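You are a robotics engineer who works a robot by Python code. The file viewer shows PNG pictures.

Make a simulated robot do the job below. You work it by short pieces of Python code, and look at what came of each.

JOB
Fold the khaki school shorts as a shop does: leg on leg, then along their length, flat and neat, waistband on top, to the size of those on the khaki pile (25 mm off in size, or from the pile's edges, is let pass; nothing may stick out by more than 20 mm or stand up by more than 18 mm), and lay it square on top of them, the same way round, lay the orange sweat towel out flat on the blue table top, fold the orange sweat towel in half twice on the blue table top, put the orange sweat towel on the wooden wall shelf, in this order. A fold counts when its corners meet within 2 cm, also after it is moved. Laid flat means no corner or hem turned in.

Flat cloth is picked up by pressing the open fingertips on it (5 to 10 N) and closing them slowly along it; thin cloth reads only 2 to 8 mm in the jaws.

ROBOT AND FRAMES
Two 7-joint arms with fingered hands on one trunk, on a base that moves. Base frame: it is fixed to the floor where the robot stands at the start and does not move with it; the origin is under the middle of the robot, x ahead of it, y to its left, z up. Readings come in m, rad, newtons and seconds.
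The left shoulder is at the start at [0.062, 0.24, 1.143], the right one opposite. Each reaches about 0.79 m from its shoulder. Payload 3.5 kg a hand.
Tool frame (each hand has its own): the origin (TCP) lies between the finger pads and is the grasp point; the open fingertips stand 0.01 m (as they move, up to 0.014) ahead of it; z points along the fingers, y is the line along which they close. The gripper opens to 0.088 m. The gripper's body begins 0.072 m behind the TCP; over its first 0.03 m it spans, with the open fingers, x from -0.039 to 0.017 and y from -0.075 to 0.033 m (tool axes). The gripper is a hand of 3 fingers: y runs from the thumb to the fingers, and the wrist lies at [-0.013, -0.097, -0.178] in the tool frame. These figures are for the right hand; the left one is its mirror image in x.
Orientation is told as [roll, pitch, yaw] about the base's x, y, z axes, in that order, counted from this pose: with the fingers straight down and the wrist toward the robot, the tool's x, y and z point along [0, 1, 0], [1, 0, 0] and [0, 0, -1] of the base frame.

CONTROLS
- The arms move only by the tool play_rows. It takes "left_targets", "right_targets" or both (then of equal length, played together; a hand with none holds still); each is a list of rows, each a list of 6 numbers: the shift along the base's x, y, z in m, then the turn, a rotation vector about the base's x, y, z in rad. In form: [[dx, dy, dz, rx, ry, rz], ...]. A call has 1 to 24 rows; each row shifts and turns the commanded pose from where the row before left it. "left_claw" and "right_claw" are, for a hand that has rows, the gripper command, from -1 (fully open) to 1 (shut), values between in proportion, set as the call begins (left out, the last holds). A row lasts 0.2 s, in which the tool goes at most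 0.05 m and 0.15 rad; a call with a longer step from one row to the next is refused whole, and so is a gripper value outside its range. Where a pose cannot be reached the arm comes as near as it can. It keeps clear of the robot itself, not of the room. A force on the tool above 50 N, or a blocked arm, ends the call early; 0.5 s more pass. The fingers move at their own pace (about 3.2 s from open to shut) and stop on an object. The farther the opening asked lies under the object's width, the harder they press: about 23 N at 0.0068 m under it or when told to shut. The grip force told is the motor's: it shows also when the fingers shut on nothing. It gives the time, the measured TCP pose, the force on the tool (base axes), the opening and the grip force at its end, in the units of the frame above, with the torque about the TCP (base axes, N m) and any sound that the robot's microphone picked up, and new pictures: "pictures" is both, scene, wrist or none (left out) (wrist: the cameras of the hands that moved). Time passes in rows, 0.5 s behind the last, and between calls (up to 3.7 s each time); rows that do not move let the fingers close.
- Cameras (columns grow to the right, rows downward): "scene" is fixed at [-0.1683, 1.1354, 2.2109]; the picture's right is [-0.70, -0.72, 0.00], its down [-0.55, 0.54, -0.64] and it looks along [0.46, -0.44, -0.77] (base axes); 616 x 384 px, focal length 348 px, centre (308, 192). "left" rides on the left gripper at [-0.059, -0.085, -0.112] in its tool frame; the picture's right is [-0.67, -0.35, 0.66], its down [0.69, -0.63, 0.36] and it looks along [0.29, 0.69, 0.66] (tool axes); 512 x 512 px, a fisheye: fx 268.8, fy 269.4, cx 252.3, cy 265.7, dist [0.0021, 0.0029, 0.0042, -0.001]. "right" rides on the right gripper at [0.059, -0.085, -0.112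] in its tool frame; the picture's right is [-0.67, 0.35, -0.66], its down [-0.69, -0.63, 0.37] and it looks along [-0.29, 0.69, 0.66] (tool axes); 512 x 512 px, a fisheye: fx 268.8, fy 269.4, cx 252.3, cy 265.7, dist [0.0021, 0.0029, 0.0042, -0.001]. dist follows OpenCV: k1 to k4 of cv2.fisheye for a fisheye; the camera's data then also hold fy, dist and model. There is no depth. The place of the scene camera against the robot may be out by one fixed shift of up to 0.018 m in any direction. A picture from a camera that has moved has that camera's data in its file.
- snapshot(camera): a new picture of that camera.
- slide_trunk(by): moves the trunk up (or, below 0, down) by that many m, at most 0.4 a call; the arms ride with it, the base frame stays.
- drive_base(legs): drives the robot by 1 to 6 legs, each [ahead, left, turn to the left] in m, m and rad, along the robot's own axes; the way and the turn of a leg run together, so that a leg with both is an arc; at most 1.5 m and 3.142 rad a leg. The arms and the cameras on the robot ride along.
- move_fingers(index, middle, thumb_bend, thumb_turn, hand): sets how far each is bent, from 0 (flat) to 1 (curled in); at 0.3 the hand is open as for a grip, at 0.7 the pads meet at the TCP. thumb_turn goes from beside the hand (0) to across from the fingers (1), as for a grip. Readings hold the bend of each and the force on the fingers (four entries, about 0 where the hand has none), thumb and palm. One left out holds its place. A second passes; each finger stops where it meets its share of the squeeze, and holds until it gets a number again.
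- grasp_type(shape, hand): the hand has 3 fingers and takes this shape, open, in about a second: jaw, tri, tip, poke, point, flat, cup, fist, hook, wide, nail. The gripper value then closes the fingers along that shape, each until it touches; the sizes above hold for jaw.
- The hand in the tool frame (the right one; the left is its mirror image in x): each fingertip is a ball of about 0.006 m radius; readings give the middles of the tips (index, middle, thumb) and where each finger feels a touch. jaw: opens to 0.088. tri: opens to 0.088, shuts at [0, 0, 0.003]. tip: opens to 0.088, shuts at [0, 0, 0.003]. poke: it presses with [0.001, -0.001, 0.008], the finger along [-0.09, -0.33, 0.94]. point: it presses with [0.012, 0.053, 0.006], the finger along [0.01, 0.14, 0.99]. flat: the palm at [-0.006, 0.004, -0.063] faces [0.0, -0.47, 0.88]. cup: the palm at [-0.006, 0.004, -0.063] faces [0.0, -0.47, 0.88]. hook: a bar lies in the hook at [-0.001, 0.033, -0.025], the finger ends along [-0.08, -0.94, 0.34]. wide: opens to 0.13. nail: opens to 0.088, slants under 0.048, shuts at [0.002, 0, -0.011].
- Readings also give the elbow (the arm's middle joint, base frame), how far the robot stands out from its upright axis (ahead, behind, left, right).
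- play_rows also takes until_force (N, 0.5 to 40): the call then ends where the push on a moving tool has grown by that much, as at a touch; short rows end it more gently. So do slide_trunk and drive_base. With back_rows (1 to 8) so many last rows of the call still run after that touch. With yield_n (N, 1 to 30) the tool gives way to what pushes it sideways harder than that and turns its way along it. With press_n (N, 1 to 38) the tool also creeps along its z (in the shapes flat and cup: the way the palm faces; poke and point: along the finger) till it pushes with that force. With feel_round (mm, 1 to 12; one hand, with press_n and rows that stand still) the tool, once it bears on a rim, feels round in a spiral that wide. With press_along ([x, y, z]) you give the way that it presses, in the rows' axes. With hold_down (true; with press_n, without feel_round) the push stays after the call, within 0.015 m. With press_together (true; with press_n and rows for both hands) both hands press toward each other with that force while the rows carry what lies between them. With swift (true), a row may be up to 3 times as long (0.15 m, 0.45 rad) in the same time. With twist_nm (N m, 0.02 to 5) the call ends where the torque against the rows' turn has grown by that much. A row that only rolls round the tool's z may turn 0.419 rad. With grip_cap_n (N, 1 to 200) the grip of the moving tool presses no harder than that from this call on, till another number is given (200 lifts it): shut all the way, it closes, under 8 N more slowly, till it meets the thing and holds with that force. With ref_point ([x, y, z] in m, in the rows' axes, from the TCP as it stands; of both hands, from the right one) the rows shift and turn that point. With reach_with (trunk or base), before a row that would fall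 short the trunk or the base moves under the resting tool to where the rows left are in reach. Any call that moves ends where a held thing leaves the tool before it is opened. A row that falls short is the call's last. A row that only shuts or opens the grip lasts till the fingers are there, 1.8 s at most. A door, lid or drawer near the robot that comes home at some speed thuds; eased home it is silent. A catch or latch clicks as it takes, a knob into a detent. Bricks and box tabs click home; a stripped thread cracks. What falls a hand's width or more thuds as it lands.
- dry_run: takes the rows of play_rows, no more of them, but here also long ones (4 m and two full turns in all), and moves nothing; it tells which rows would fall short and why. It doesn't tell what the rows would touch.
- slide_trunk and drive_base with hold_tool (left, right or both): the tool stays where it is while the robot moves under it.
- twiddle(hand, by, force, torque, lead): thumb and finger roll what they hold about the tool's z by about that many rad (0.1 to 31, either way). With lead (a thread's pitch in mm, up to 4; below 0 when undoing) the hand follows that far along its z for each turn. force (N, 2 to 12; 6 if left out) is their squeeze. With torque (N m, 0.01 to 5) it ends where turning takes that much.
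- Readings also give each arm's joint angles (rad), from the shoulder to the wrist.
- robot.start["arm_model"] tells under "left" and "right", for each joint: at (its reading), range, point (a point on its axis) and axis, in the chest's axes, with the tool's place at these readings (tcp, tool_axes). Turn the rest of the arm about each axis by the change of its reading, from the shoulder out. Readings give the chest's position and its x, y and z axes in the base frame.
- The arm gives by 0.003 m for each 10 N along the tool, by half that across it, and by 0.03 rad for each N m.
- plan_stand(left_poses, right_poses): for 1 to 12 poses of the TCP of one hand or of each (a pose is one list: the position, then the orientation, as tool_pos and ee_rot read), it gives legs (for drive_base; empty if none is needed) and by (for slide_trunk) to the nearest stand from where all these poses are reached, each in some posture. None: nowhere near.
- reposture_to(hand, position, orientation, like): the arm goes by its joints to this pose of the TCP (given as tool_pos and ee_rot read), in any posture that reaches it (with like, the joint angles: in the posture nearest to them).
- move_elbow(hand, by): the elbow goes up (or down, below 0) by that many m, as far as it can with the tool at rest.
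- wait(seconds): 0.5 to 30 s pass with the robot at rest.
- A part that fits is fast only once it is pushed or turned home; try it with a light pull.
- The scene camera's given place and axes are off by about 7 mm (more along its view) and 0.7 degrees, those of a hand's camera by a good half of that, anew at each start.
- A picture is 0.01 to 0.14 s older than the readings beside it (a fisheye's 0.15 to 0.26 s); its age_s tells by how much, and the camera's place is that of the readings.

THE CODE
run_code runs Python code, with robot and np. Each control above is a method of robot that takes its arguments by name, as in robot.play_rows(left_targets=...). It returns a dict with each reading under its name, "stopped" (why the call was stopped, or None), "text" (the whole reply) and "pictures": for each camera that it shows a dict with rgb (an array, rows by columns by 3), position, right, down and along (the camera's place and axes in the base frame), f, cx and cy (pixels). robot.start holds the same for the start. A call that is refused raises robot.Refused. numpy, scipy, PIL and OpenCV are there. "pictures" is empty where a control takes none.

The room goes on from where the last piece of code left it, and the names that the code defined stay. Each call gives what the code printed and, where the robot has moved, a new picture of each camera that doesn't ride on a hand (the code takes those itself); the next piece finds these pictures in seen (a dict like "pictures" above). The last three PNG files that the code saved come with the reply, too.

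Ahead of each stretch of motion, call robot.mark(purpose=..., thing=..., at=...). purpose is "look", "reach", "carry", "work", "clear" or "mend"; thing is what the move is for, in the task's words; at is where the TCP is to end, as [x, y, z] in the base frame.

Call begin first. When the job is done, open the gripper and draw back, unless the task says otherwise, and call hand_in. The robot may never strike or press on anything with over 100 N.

Request:
begin()

```text
The code runs in /workdir/runs/start0.
t: 0.0
left_tool_pos: [0.3364, 0.3517, 1.3372]
left_ee_rot: [-0.002, 0.0, 0.0]
left_contact_force: [0.0, 0.0, 0.0]
left_ft_torque: [0.0, 0.0, 0.0]
left_opening: 0.0876
left_finger_force: 0.0
left_shape: jaw
left_bend: [0.3, 0.3, 0.3, 0.97]
left_finger forces: [0.0, 0.1, 0.0, 0.1, 0.0, 0.1]
left_fingertips: [[-0.0041, 0.0487, 0.0016], [0.0088, 0.05, 0.0029], [0.0, -0.0496, 0.0006]]
left_joint angles: [0.482, 2.152, 0.574, 1.698, 2.789, -2.098, 1.244]
left_elbow: [0.063, 0.483, 1.323]
right_tool_pos: [0.3402, 0.0486, 1.4]
right_ee_rot: [0.0, 0.002, 0.0]
right_contact_force: [0.0, 0.0, 0.0]
right_ft_torque: [0.0, 0.0, 0.0]
right_opening: 0.0876
right_finger_force: 0.0
right_shape: jaw
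right_bend: [0.3, 0.3, 0.3, 0.97]
right_finger forces: [0.0, 0.0, 0.0, 0.0, 0.1, 0.0]
right_fingertips: [[0.0053, 0.0499, 0.0016], [-0.0093, 0.0495, 0.003], [-0.0006, -0.0501, 0.001]]
right_joint angles: [2.944, 0.651, -1.653, 1.239, 2.861, -2.061, 1.866]
right_elbow: [0.163, -0.217, 1.464]
trunk travel left (down, up): [-0.223, 0.231]
robot x, y, heading: [0.0, -0.0038, -0.0]
stands out: [0.4, 0.23, 0.56, 0.29]
chest position: [0.0147, 0.0017, 1.1464]
chest axes: [[0.9897, -0.0002, -0.1432], [0.0, 1.0, -0.0015], [0.1432, 0.0015, 0.9897]]
at 0 s; pictures: scene
```

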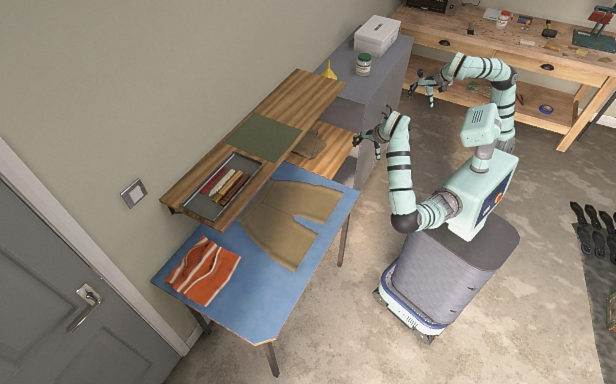

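```python
from PIL import Image
import cv2, json
print(robot.start.keys())
for k,v in robot.start.items():
    if k not in ('pictures','text'): print(k, v)
P={}
for c in ['scene','left','right']:
    r=robot.snapshot(camera=c)
    p=r['pictures'][c]
    P[c]=p
    print(c,{k:(v if k!='rgb' else v.shape) for k,v in p.items()})
im=Image.fromarray(P['scene']['rgb']).crop((130,50,430,370)).resize((1200,1280),Image.BICUBIC); im.save('a.png')
Image.fromarray(P['left']['rgb']).resize((1024,1024),Image.BICUBIC).save('b.png')
Image.fromarray(P['right']['rgb']).resize((1024,1024),Image.BICUBIC).save('c.png')
```

```text
dict_keys(['stopped', 'text', 't', 'left_tool_pos', 'left_ee_rot', 'left_contact_force', 'left_ft_torque', 'left_opening', 'left_finger_force', 'left_shape', 'left_bend', 'left_finger forces', 'left_fingertips', 'left_joint angles', 'left_elbow', 'right_tool_pos', 'right_ee_rot', 'right_contact_force', 'right_ft_torque', 'right_opening', 'right_finger_force', 'right_shape', 'right_bend', 'right_finger forces', 'right_fingertips', 'right_joint angles', 'right_elbow', 'trunk travel left (down, up)', 'robot x, y, heading', 'stands out', 'chest position', 'chest axes', 'pictures', 'arm_model'])
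stopped None
t 0.0
left_tool_pos [0.3364, 0.3517, 1.3372]
left_ee_rot [-0.002, 0.0, 0.0]
left_contact_force [0.0, 0.0, 0.0]
left_ft_torque [0.0, 0.0, 0.0]
left_opening 0.0876
left_finger_force 0.0
left_shape jaw
left_bend [0.3, 0.3, 0.3, 0.97]
left_finger forces [0.0, 0.1, 0.0, 0.1, 0.0, 0.1]
left_fingertips [[-0.0041, 0.0487, 0.0016], [0.0088, 0.05, 0.0029], [0.0, -0.0496, 0.0006]]
left_joint angles [0.482, 2.152, 0.574, 1.698, 2.789, -2.098, 1.244]
left_elbow [0.063, 0.483, 1.323]
right_tool_pos [0.3402, 0.0486, 1.4]
right_ee_rot [0.0, 0.002, 0.0]
right_contact_force [0.0, 0.0, 0.0]
right_ft_torque [0.0, 0.0, 0.0]
right_opening 0.0876
right_finger_force 0.0
right_shape jaw
right_bend [0.3, 0.3, 0.3, 0.97]
right_finger forces [0.0, 0.0, 0.0, 0.0, 0.1, 0.0]
right_fingertips [[0.0053, 0.0499, 0.0016], [-0.0093, 0.0495, 0.003], [-0.0006, -0.0501, 0.001]]
right_joint angles [2.944, 0.651, -1.653, 1.239, 2.861, -2.061, 1.866]
right_elbow [0.163, -0.217, 1.464]
trunk travel left (down, up) [-0.223, 0.231]
robot x, y, heading [0.0, -0.0038, -0.0]
stands out [0.4, 0.23, 0.56, 0.29]
chest position [0.0147, 0.0017, 1.1464]
chest axes [[0.9897, -0.0002, -0.1432], [0.0, 1.0, -0.0015], [0.1432, 0.0015, 0.9897]]
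arm_model {'left': {'at': [0.48241, 2.15234, 0.57491, 1.69855, 2.78869, -2.09789, 1.2439], 'range': [[-1.15192, 2.96706], [-0.40143, 2.56563], [-2.56563, 2.56563], [0.03491, 2.51327], [-2.86234, 2.86234], [-2.86234, 2.86234], [-3.00197, 3.00197]], 'point': [[0.0379, 0.1713, 0.0012], [0.0471, 0.238, 0.0035], [0.0354, 0.3142, 0.0505], [0.0224, 0.4807, 0.1824], [0.0674, 0.4575, 0.2639], [0.167, 0.36, 0.3994], [0.2061, 0.3601, 0.3607]], 'axis': [[0.0007, -0.9549, -0.297], [0.8851, -0.1376, 0.4445], [0.13, -0.8441, -0.5201], [0.8563, 0.36, -0.3703], [-0.5123, 0.5016, -0.6971], [-0.9325, -0.2771, -0.2315], [-0.7106, -0.0013, 0.7036]], 'slides': [False, False, False, False, False, False, False], 'tcp': [0.2885, 0.3477, 0.2374], 'tool_axes': [[0.0004, 1.0, 0.0022], [0.9896, -0.0007, 0.1441], [0.1441, 0.0021, -0.9896]]}, 'right': {'at': [2.94385, 0.65136, -1.65352, 1.23866, 2.86112, -2.06071, 1.86611], 'range': [[-1.15192, 2.96706], [-0.40143, 2.56563], [-2.56563, 2.56563], [0.03491, 2.51327], [-2.86234, 2.86234], [-2.86234, 2.86234], [-3.00197, 3.00197]], 'point': [[0.038, -0.1747, 0.0007], [0.0418, -0.2305, 0.0383], [0.0583, -0.2358, 0.127], [0.1011, -0.2195, 0.3348], [0.123, -0.1466, 0.3932], [0.1618, 0.0313, 0.4611], [0.2008, 0.0314, 0.4224]], 'axis': [[-0.0003, -0.9558, 0.2941], [0.9809, -0.0575, -0.1861], [0.1828, -0.0581, 0.9814], [-0.9719, 0.1397, 0.1893], [0.1996, 0.9156, 0.3492], [0.9384, 0.2513, 0.2371], [0.7104, 0.0015, -0.7038]], 'slides': [False, False, False, False, False, False, False], 'tcp': [0.2832, 0.0444, 0.2991], 'tool_axes': [[0.0001, 1.0, 0.0023], [0.9896, -0.0005, 0.1438], [0.1438, 0.0023, -0.9896]]}}
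scene {'position': array([-0.1683,  1.1354,  2.2109]), 'right': array([-0.6963, -0.7177,  0.    ]), 'down': array([-0.5545,  0.5379, -0.635 ]), 'along': array([ 0.4557, -0.4421, -0.7725]), 'f': 348.3, 'cx': 308.0, 'cy': 192.0, 'age_s': 0.096, 'rgb': (384, 616, 3)}
left {'position': array([0.2513, 0.2921, 1.4498]), 'right': array([-0.3488, -0.6705, -0.6548]), 'down': array([-0.6295,  0.6852, -0.3663]), 'along': array([ 0.6943,  0.2845, -0.6611]), 'f': 268.8, 'cx': 252.3, 'cy': 265.7, 'fy': 269.4, 'dist': array([ 0.0021,  0.0029,  0.0042, -0.001 ]), 'model': 'fisheye', 'age_s': 0.225, 'rgb': (512, 512, 3)}
right {'position': array([0.2554, 0.1074, 1.5124]), 'right': array([ 0.3491, -0.6691,  0.656 ]), 'down': array([-0.6295, -0.6861, -0.3647]), 'along': array([ 0.6941, -0.2856, -0.6607]), 'f': 268.8, 'cx': 252.3, 'cy': 265.7, 'fy': 269.4, 'dist': array([ 0.0021,  0.0029,  0.0042, -0.001 ]), 'model': 'fisheye', 'age_s': 0.23, 'rgb': (512, 512, 3)}
at 0 s; pictures: a.png, b.png, c.png
```

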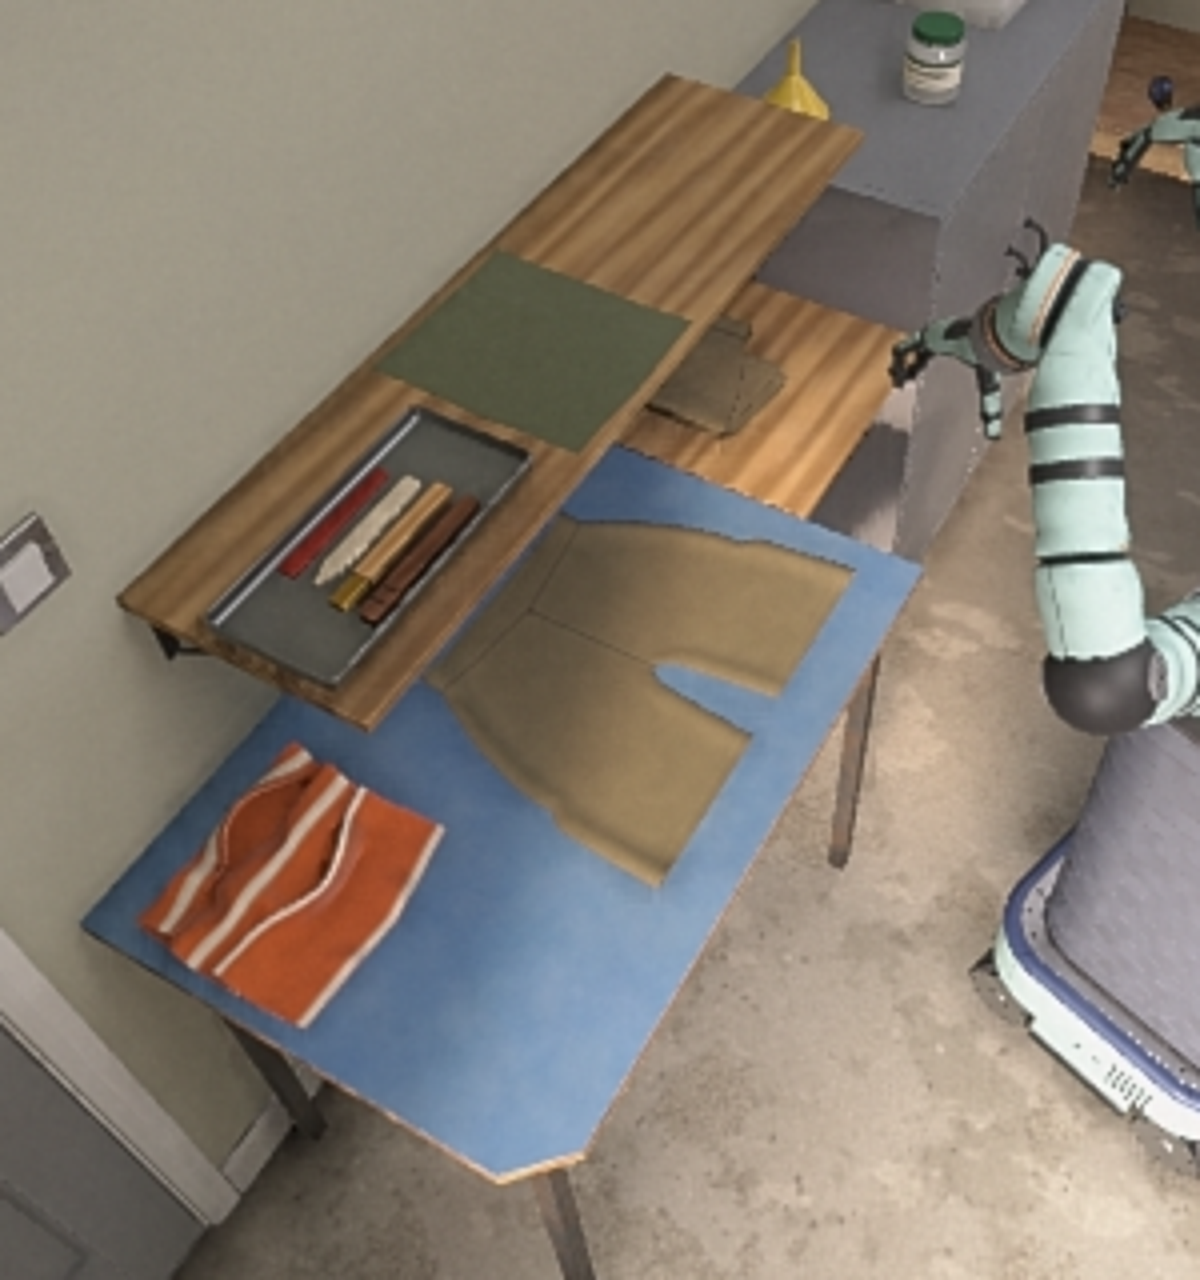

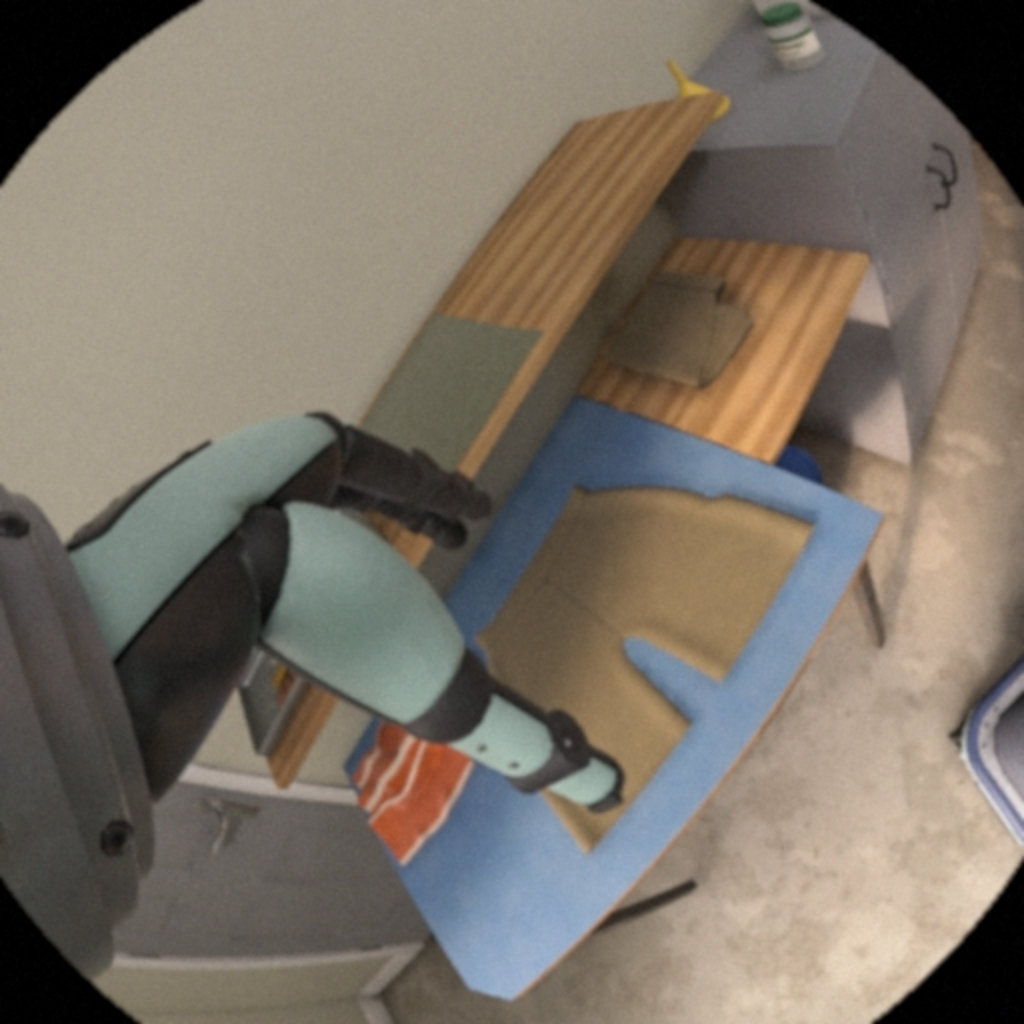

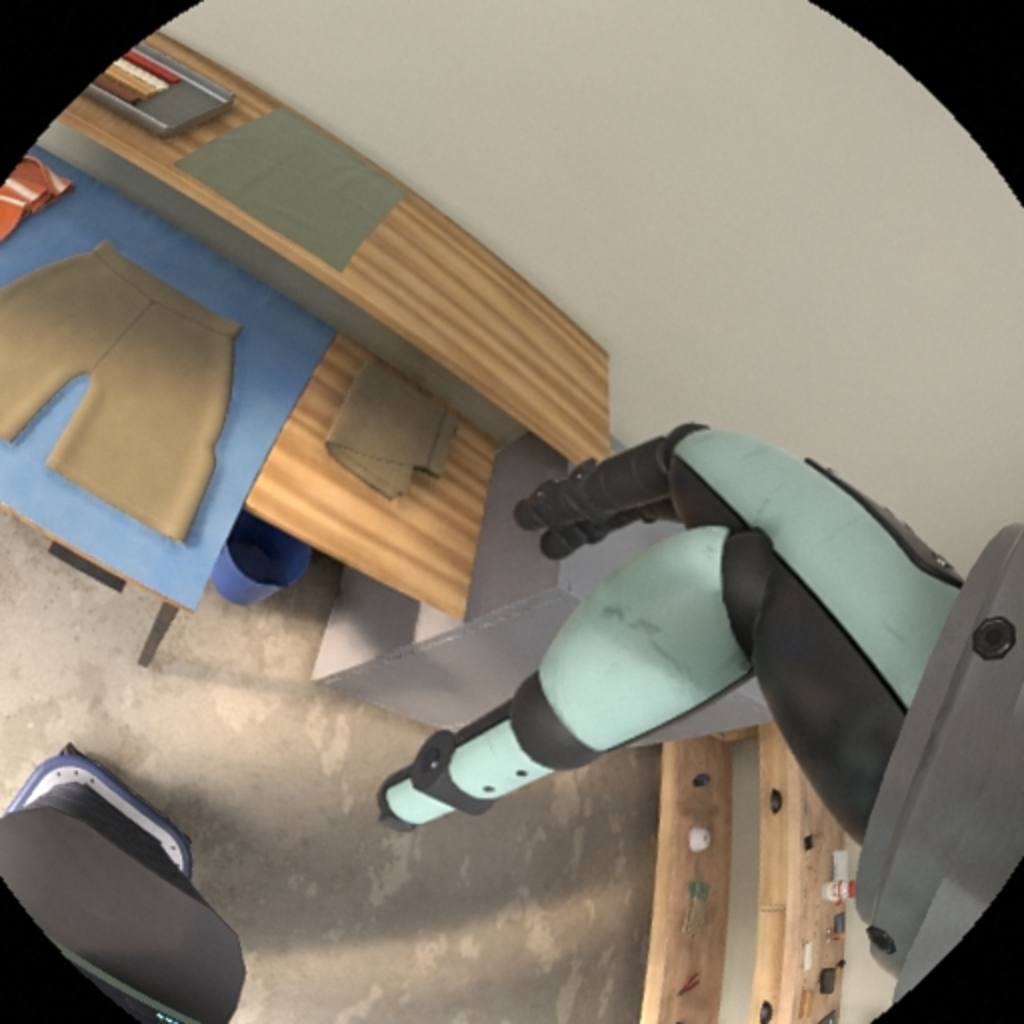

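```python
from scipy.spatial.transform import Rotation as Rot
from PIL import ImageDraw
def ray(p,u,v):
    x=(u-p['cx'])/p['f']; y=(v-p['cy'])/p.get('fy',p['f'])
    if p.get('model')=='fisheye':
        td=np.hypot(x,y); k=p['dist']; t=td
        for i in range(10):
            t=td/(1+k[0]*t**2+k[1]*t**4+k[2]*t**6+k[3]*t**8)
        s=np.sin(t)/max(td,1e-9); d=np.array([x*s,y*s,np.cos(t)])
    else: d=np.array([x,y,1.]); d/=np.linalg.norm(d)
    w=d[0]*np.array(p['right'])+d[1]*np.array(p['down'])+d[2]*np.array(p['along'])
    return np.array(p['position']),w/np.linalg.norm(w)
def proj(p,X):
    X=np.asarray(X,float); D=X-np.array(p['position'])
    x=D@np.array(p['right']); y=D@np.array(p['down']); z=D@np.array(p['along'])
    if p.get('model')=='fisheye':
        r=np.hypot(x,y); t=np.arctan2(r,z); k=p['dist']
        td=t*(1+k[0]*t**2+k[1]*t**4+k[2]*t**6+k[3]*t**8)
        return np.stack([p['cx']+p['f']*td*x/np.maximum(r,1e-9),p['cy']+p['fy']*td*y/np.maximum(r,1e-9)],-1)
    return np.stack([p['cx']+p['f']*x/z,p['cy']+p['f']*y/z],-1)
def onz(p,u,v,z):
    o,d=ray(p,u,v); return o+d*(z-o[2])/d[2]
def tri(obs):
    A=np.zeros((3,3));b=np.zeros(3); R=[]
    for p,u,v in obs:
        o,d=ray(p,u,v); M=np.eye(3)-np.outer(d,d); A+=M; b+=M@o; R.append((o,M))
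    X=np.linalg.solve(A,b)
    return X,[float(np.linalg.norm(M@(X-o))) for o,M in R]
def ortho(p,z,xr,yr,res=0.001,grid=0.05,name=None):
    # picture: up = +x, left = +y
    xs=np.arange(xr[1],xr[0],-res); ys=np.arange(yr[1],yr[0],-res)
    XX,YY=np.meshgrid(xs,ys,indexing='ij')
    uv=proj(p,np.stack([XX,YY,np.full_like(XX,z)],-1)).astype(np.float32)
    img=cv2.remap(p['rgb'],uv[...,0],uv[...,1],cv2.INTER_CUBIC)
    im=Image.fromarray(img)
    if grid:
        d=ImageDraw.Draw(im,'RGBA')
        for x in np.arange(np.ceil(xr[0]/grid)*grid,xr[1],grid):
            r=(xr[1]-x)/res; d.line([(0,r),(im.width,r)],fill=(255,255,255,60)); d.text((2,r-10),'%.2f'%x,fill=(255,255,0,255))
        for y in np.arange(np.ceil(yr[0]/grid)*grid,yr[1],grid):
            c=(yr[1]-y)/res; d.line([(c,0),(c,im.height)],fill=(255,255,255,60)); d.text((c+2,2),'%.2f'%y,fill=(255,255,0,255))
    if name: im.save(name)
    return im
np.set_printoptions(precision=4,suppress=True)
S=lambda u,v:(P['scene'],130+(u+.5)/4-.5,50+(v+.5)/4-.5)
L=lambda u,v:(P['left'],(u+.5)/2-.5,(v+.5)/2-.5)
R_=lambda u,v:(P['right'],(u+.5)/2-.5,(v+.5)/2-.5)
pts={'table near right':[S(921,568),L(882,517),R_(194,610)],
'table far right':[S(616,445),L(578,398),R_(337,333)],
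'hem R outer':[S(855,571),L(815,525),R_(183,541)],
'hem R inner':[S(779,696),L(724,680),R_(49,465)],
'hem L inner':[S(752,735),L(692,722),R_(10,442)],
'hem L outer':[S(659,886),L(590,852)],
'crotch':[S(657,668),L(626,642),R_(86,374)],
'waist R':[L(576,488),R_(242,326)],
'waist L':[L(478,639),R_(105,242)],
'mat1':[S(690,321),L(543,331),R_(341,270)],
'mat2':[S(497,251),L(436,316),R_(408,195)],
'mat3':[S(577,452),R_(176,163)],
'shelf front R':[S(863,132),L(727,95)],
'shelf back R':[S(668,73),L(580,122),R_(608,354)],
'shelf front L':[S(370,727),L(283,787)],
'wood near R':[L(868,255),R_(464,620)],
'wood far R':[L(680,238),R_(495,441)],
'pile a':[S(727,433),L(702,386),R_(327,443)],
'pile b':[S(785,376),L(752,321),R_(394,497)],
'towel nl':[S(305,1026),L(403,864)],
'cab':[S(940,217),L(836,146),R_(578,593)],
'table nl':[S(583,1157),L(512,997)],
'table nl2':[S(500,1178),L(474,988)],
'table fl':[S(82,924),L(346,768)],
}
for k,o in pts.items():
    X,e=tri(o); print(k,X,np.round(e,4))
```

```text
table near right [0.4771 0.1313 0.8027] [0.0021 0.0026 0.0017]
table far right [0.9017 0.2991 0.899 ] [0.0449 0.0163 0.0333]
hem R outer [0.5309 0.2025 0.8133] [0.0042 0.005  0.0044]
hem R inner [0.4643 0.4121 0.8071] [0.0023 0.0034 0.0037]
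hem L inner [0.4447 0.4759 0.809 ] [0.0013 0.0048 0.0039]
hem L outer [0.3789 0.6875 0.804 ] [0.0006 0.0006]
crotch [0.5946 0.4923 0.8124] [0.0021 0.0045 0.0037]
waist R [0.8574 0.4128 0.8319] [0.003 0.003]
waist L [0.7448 0.6772 0.8594] [0.0008 0.0008]
mat1 [0.7532 0.2779 1.1393] [0.002  0.0042 0.0028]
mat2 [1.0158 0.3574 1.136 ] [0.0007 0.0017 0.0015]
mat3 [0.6818 0.514  1.1397] [0.0001 0.0001]
shelf front R [ 0.8861 -0.1711  1.122 ] [0.0005 0.0005]
shelf back R [ 1.1563 -0.0618  1.1407] [0.001  0.004  0.0035]
shelf front L [0.558  0.8725 1.1243] [0.0003 0.0003]
wood near R [ 0.7661 -0.2067  0.8145] [0.0012 0.0012]
wood far R [ 1.1    -0.06    0.8575] [0.0045 0.0045]
pile a [0.8115 0.1595 0.8343] [0.0039 0.0029 0.0034]
pile b [0.8338 0.0195 0.8331] [0.0013 0.0011 0.0019]
towel nl [0.5161 1.056  0.8061] [0.0006 0.0006]
cab [ 0.8187 -0.2742  0.9789] [0.0117 0.0068 0.0153]
table nl [0.225  0.9335 0.7901] [0.0012 0.0012]
table nl2 [0.262  1.0037 0.793 ] [0.0021 0.0021]
table fl [0.7813 1.166  0.7978] [0.0031 0.0031]
at 0 s; pictures: none, as the robot has not moved
```

```python
TH=np.radians(17.4)
U=np.array([np.cos(TH),np.sin(TH),0]); V=np.array([-np.sin(TH),np.cos(TH),0]); Z=np.array([0,0,1.])
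def T2B(u,v,z): return u*U+v*V+z*Z
def B2T(X): X=np.asarray(X); return np.array([X@U,X@V,X[2]])
def ortho(p,z,xr,yr,res=0.001,grid=0.05,name=None):
    xs=np.arange(xr[1],xr[0],-res); ys=np.arange(yr[1],yr[0],-res)
    XX,YY=np.meshgrid(xs,ys,indexing='ij')
    W=XX[...,None]*U+YY[...,None]*V+z*Z
    uv=proj(p,W).astype(np.float32)
    img=cv2.remap(p['rgb'],uv[...,0],uv[...,1],cv2.INTER_CUBIC)
    im=Image.fromarray(img)
    if grid:
        d=ImageDraw.Draw(im,'RGBA')
        for x in np.arange(np.ceil(xr[0]/grid)*grid,xr[1],grid):
            r=(xr[1]-x)/res; d.line([(0,r),(im.width,r)],fill=(255,255,255,50)); d.text((2,r-10),'%.2f'%x,fill=(255,255,0,255))
        for y in np.arange(np.ceil(yr[0]/grid)*grid,yr[1],grid):
            c=(yr[1]-y)/res; d.line([(c,0),(c,im.height)],fill=(255,255,255,50)); d.text((c+2,2),'%.2f'%y,fill=(255,255,0,255))
    if name: im.save(name)
    return im
for k,o in pts.items():
    X,e=tri(o); print(k,B2T(X))
for c,n in zip(['scene','left','right'],'abc'):
    ortho(P[c],0.805,(0.4,1.2),(-0.55,1.0),res=0.001,name=n+'.png')
```

```text
table near right [ 0.4945 -0.0174  0.8027]
table far right [0.9499 0.0158 0.899 ]
hem R outer [0.5672 0.0344 0.8133]
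hem R inner [0.5663 0.2544 0.8071]
hem L inner [0.5667 0.3211 0.809 ]
hem L outer [0.5672 0.5427 0.804 ]
crotch [0.7146 0.292  0.8124]
waist R [0.9416 0.1376 0.8319]
waist L [0.9133 0.4235 0.8594]
mat1 [0.8018 0.04   1.1393]
mat2 [1.0762 0.0373 1.136 ]
mat3 [0.8043 0.2866 1.1397]
shelf front R [ 0.7944 -0.4283  1.122 ]
shelf back R [ 1.085  -0.4048  1.1407]
shelf front L [0.7934 0.6657 1.1243]
wood near R [ 0.6692 -0.4264  0.8145]
wood far R [ 1.0317 -0.3862  0.8575]
pile a [ 0.8221 -0.0904  0.8343]
pile b [ 0.8015 -0.2307  0.8331]
towel nl [0.8083 0.8533 0.8061]
cab [ 0.6992 -0.5064  0.9789]
table nl [0.4938 0.8235 0.7901]
table nl2 [0.5501 0.8794 0.793 ]
table fl [1.0943 0.879  0.7978]
at 0 s; pictures: a.png, b.png, c.png
```

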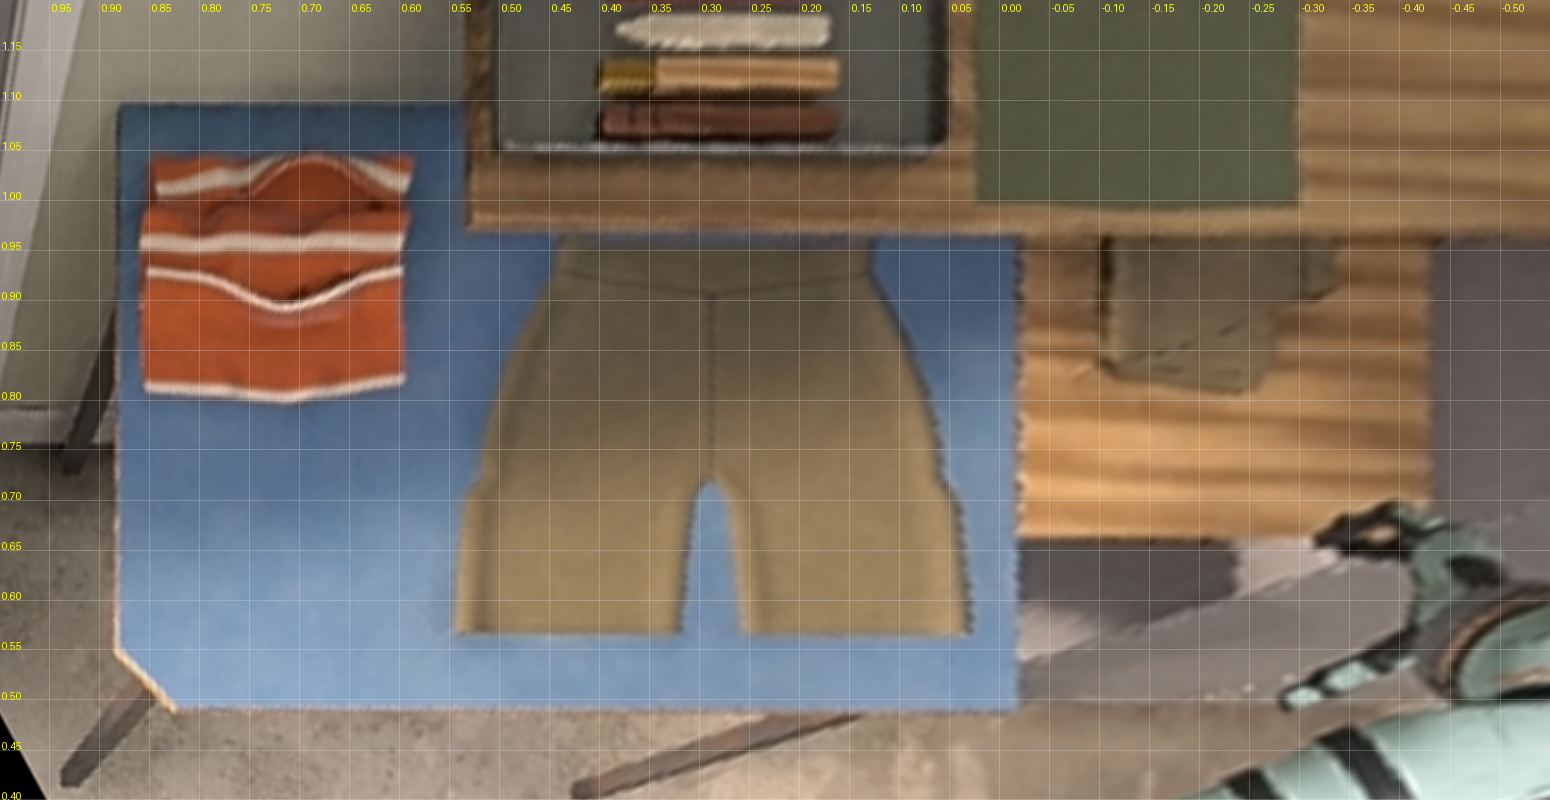

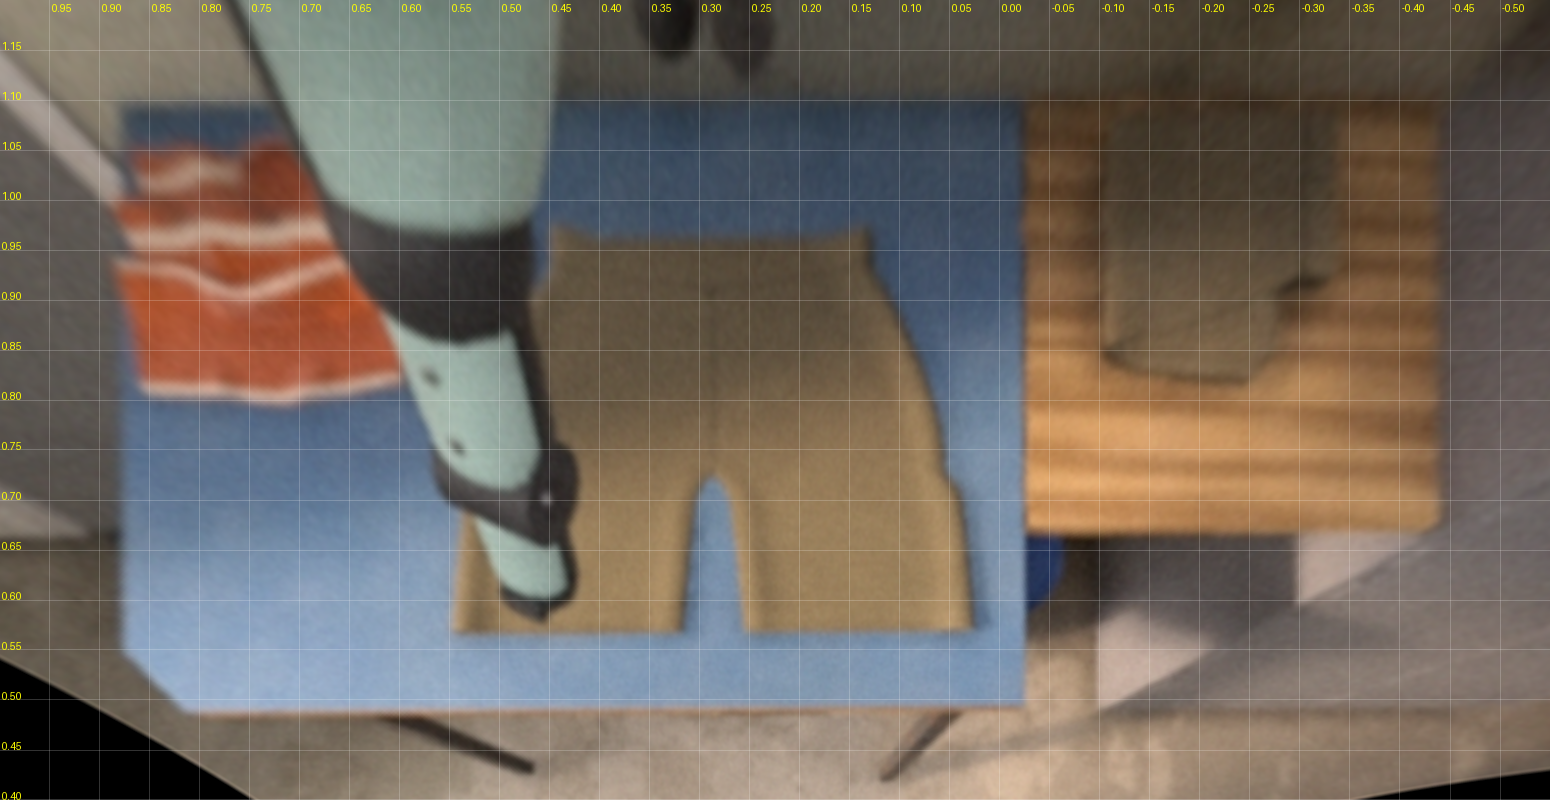

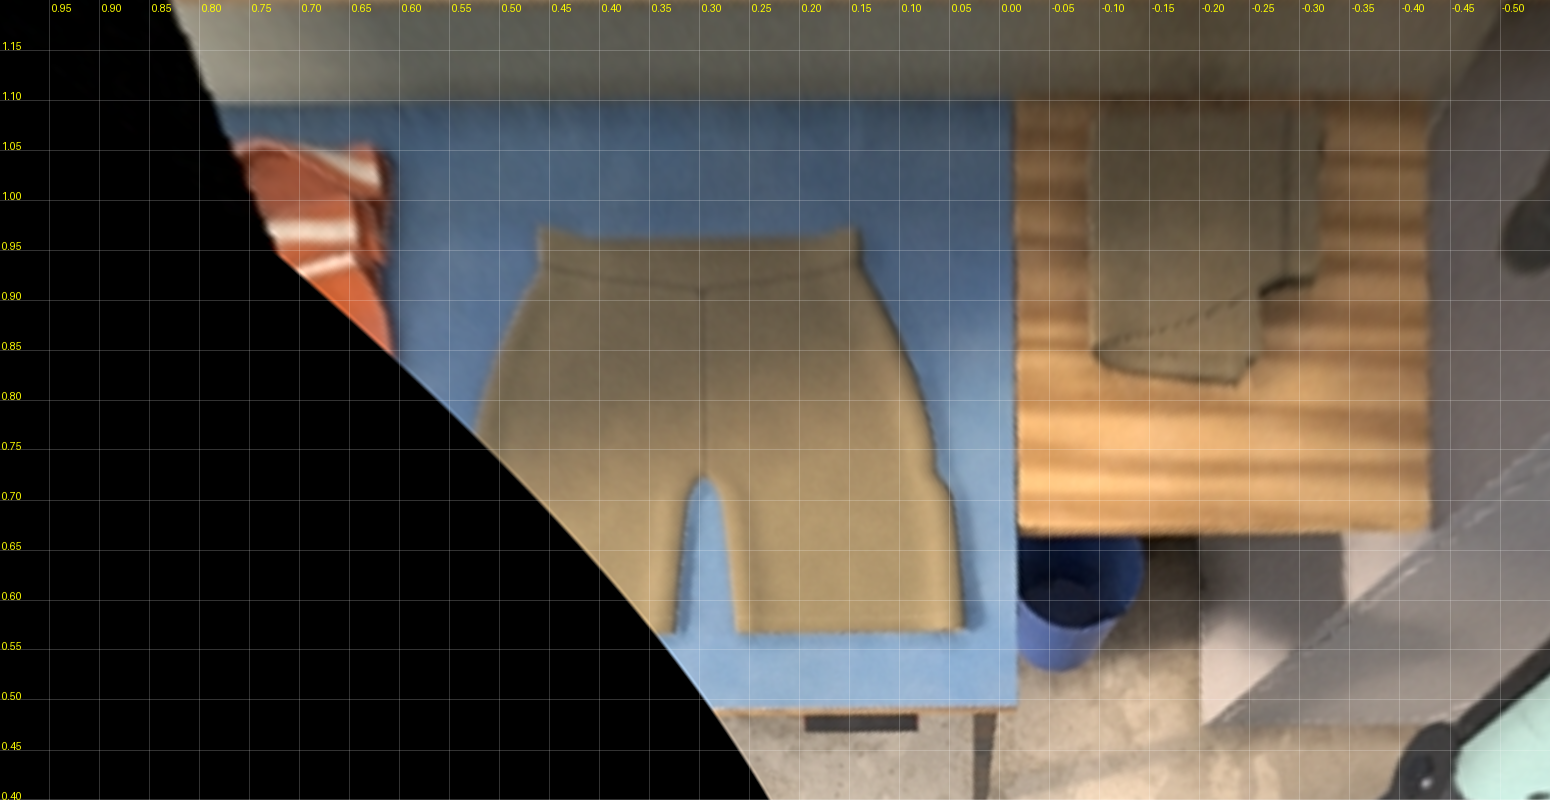

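```python
def snap(c,n=6):
    acc=0
    for i in range(n):
        p=robot.snapshot(camera=c)['pictures'][c]; acc=acc+p['rgb'].astype(np.float32)
    p=dict(p); p['rgb']=np.clip(acc/n+.5,0,255).astype(np.uint8); return p
for c in P: P[c]=snap(c,10)
P0=dict(P)
def crop(p,box,s,gain=1.0):
    a=np.clip(p['rgb'].astype(np.float32)*gain,0,255).astype(np.uint8)
    im=Image.fromarray(a).crop(box); return im.resize((im.width*s,im.height*s),Image.LANCZOS)
def hcat(ims,name=None):
    W=sum(i.width for i in ims);H=max(i.height for i in ims); o=Image.new('RGB',(W,H)); x=0
    for i in ims: o.paste(i,(x,0)); x+=i.width
    if name:o.save(name)
    return o
hcat([crop(P['right'],(150,165,245,260),8,1.5),crop(P['left'],(290,120,385,215),8,1.5)],'a.png')
crop(P['scene'],(155,225,255,315),12).save('b.png')
hcat([crop(P['right'],(0,60,60,130),10,1.2),crop(P['left'],(165,345,255,440),8,1.2)],'c.png')
```

```text
at 0 s; pictures: a.png, b.png, c.png
```

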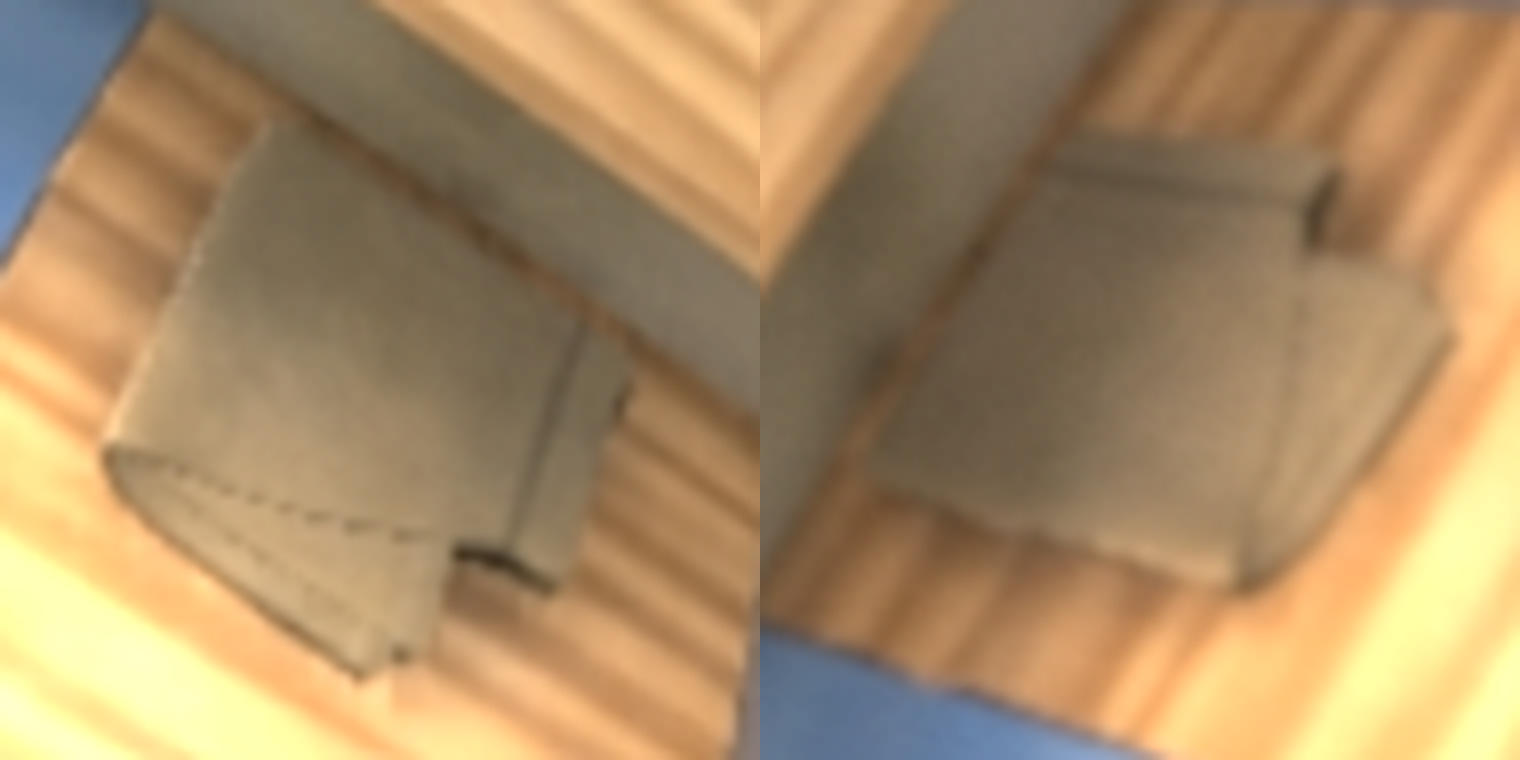

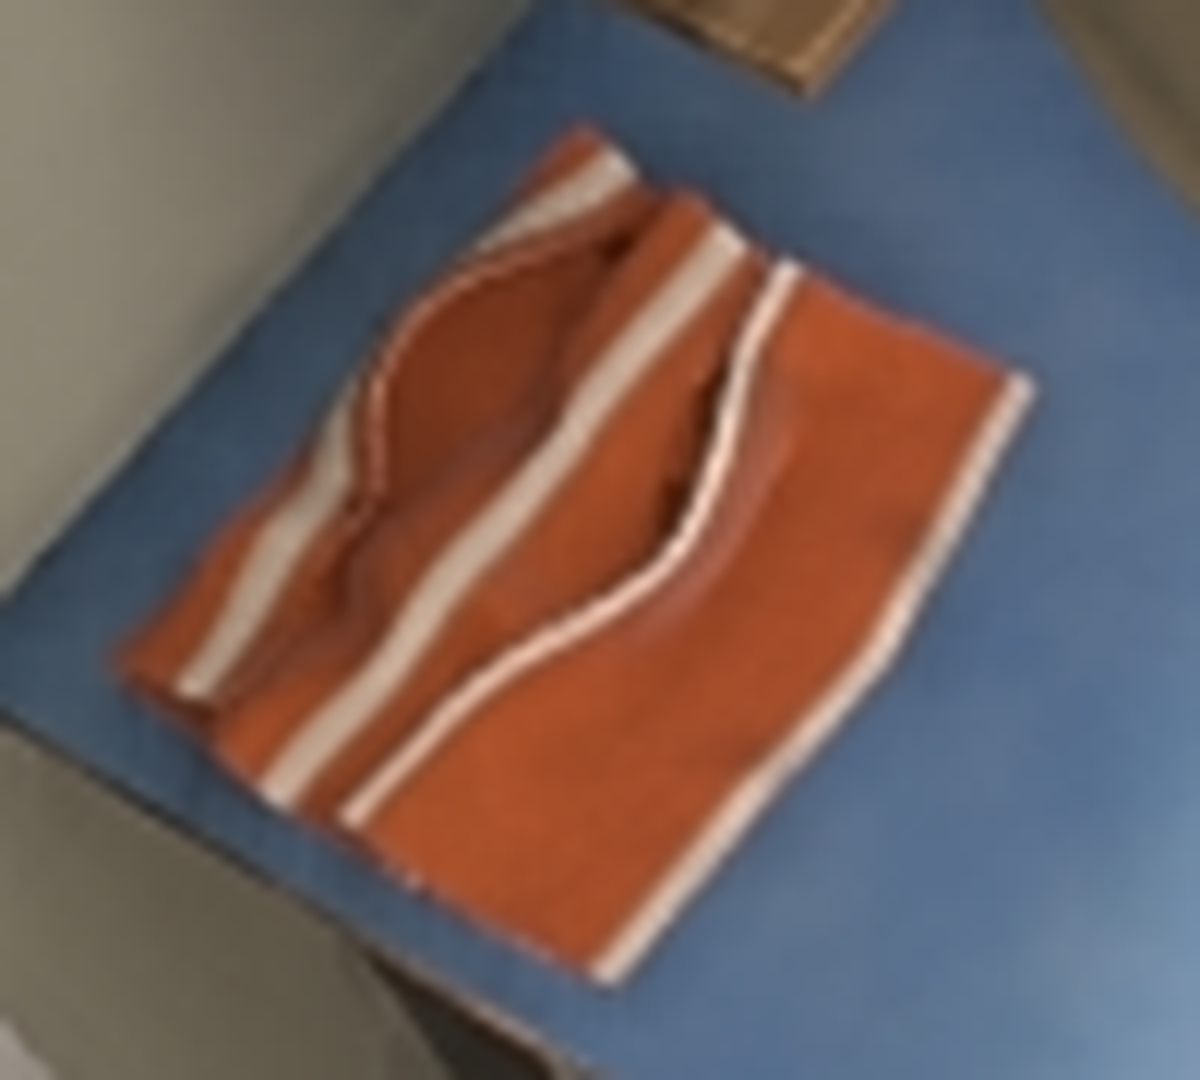

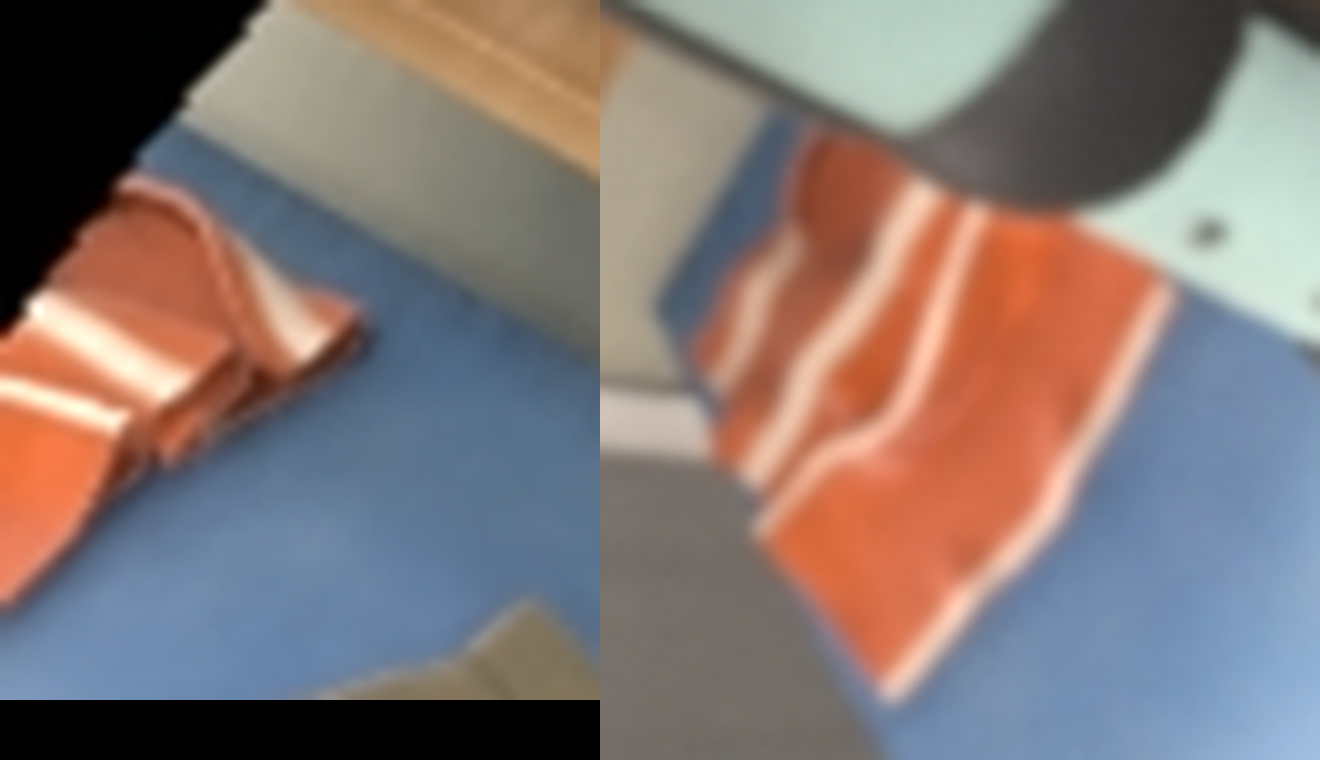

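```python
import time
R0=np.array([[0,1,0],[1,0,0],[0,0,-1.]]).T
def Rof(rpy): return Rot.from_euler('xyz',rpy).as_matrix()@R0
def rpy_of(Rm): return Rot.from_matrix(Rm@R0.T).as_euler('xyz')
def poseT(u,v,z,yaw=0,pitch=0,roll=0):
    return list(T2B(u,v,z))+[np.radians(roll),np.radians(pitch),TH+np.radians(yaw)]
r=robot.plan_stand(left_poses=[poseT(0.94,0.15,0.815,-20),poseT(0.94,0.29,0.9,-20),poseT(0.94,0.43,0.815,-20)],right_poses=[poseT(0.6,0.05,0.815,0),poseT(0.6,0.29,1.0,0),poseT(0.6,0.53,0.815,20)])
print(r)
r=robot.plan_stand(right_poses=[poseT(1.05,-0.25,0.84,0)])
print(r)
r=robot.plan_stand(left_poses=[poseT(1.05,-0.13,0.84,-20)],right_poses=[poseT(1.05,-0.28,0.84,20)])
print(r)
crop(P['scene'],(340,30,560,360),4).save('a.png')
hcat([ortho(P['scene'],0.0,(-0.4,1.2),(-0.8,0.5),res=0.002,grid=0.1),ortho(P['right'],0.0,(-0.4,1.2),(-0.8,0.5),res=0.002,grid=0.1)],'b.png')
hcat([ortho(P['scene'],1.138,(0.7,1.2),(-0.5,0.75),res=0.0015),ortho(P['right'],1.138,(0.7,1.2),(-0.5,0.75),res=0.0015)],'c.png')
```

```text
{'stopped': None, 'text': 'legs: None\nby: None', 'legs': None, 'by': None, 'pictures': {}}
{'stopped': None, 'text': 'legs: [[0.3, 0.0, 0.0], [0.0, 0.0, 0.524]]\nby: -0.2', 'legs': [[0.3, 0.0, 0.0], [0.0, 0.0, 0.524]], 'by': -0.2, 'pictures': {}}
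{'stopped': None, 'text': 'legs: [[0.525, -0.075, 0.0]]\nby: -0.1', 'legs': [[0.525, -0.075, 0.0]], 'by': -0.1, 'pictures': {}}
at 0 s; pictures: scene, a.png, b.png, c.png
```

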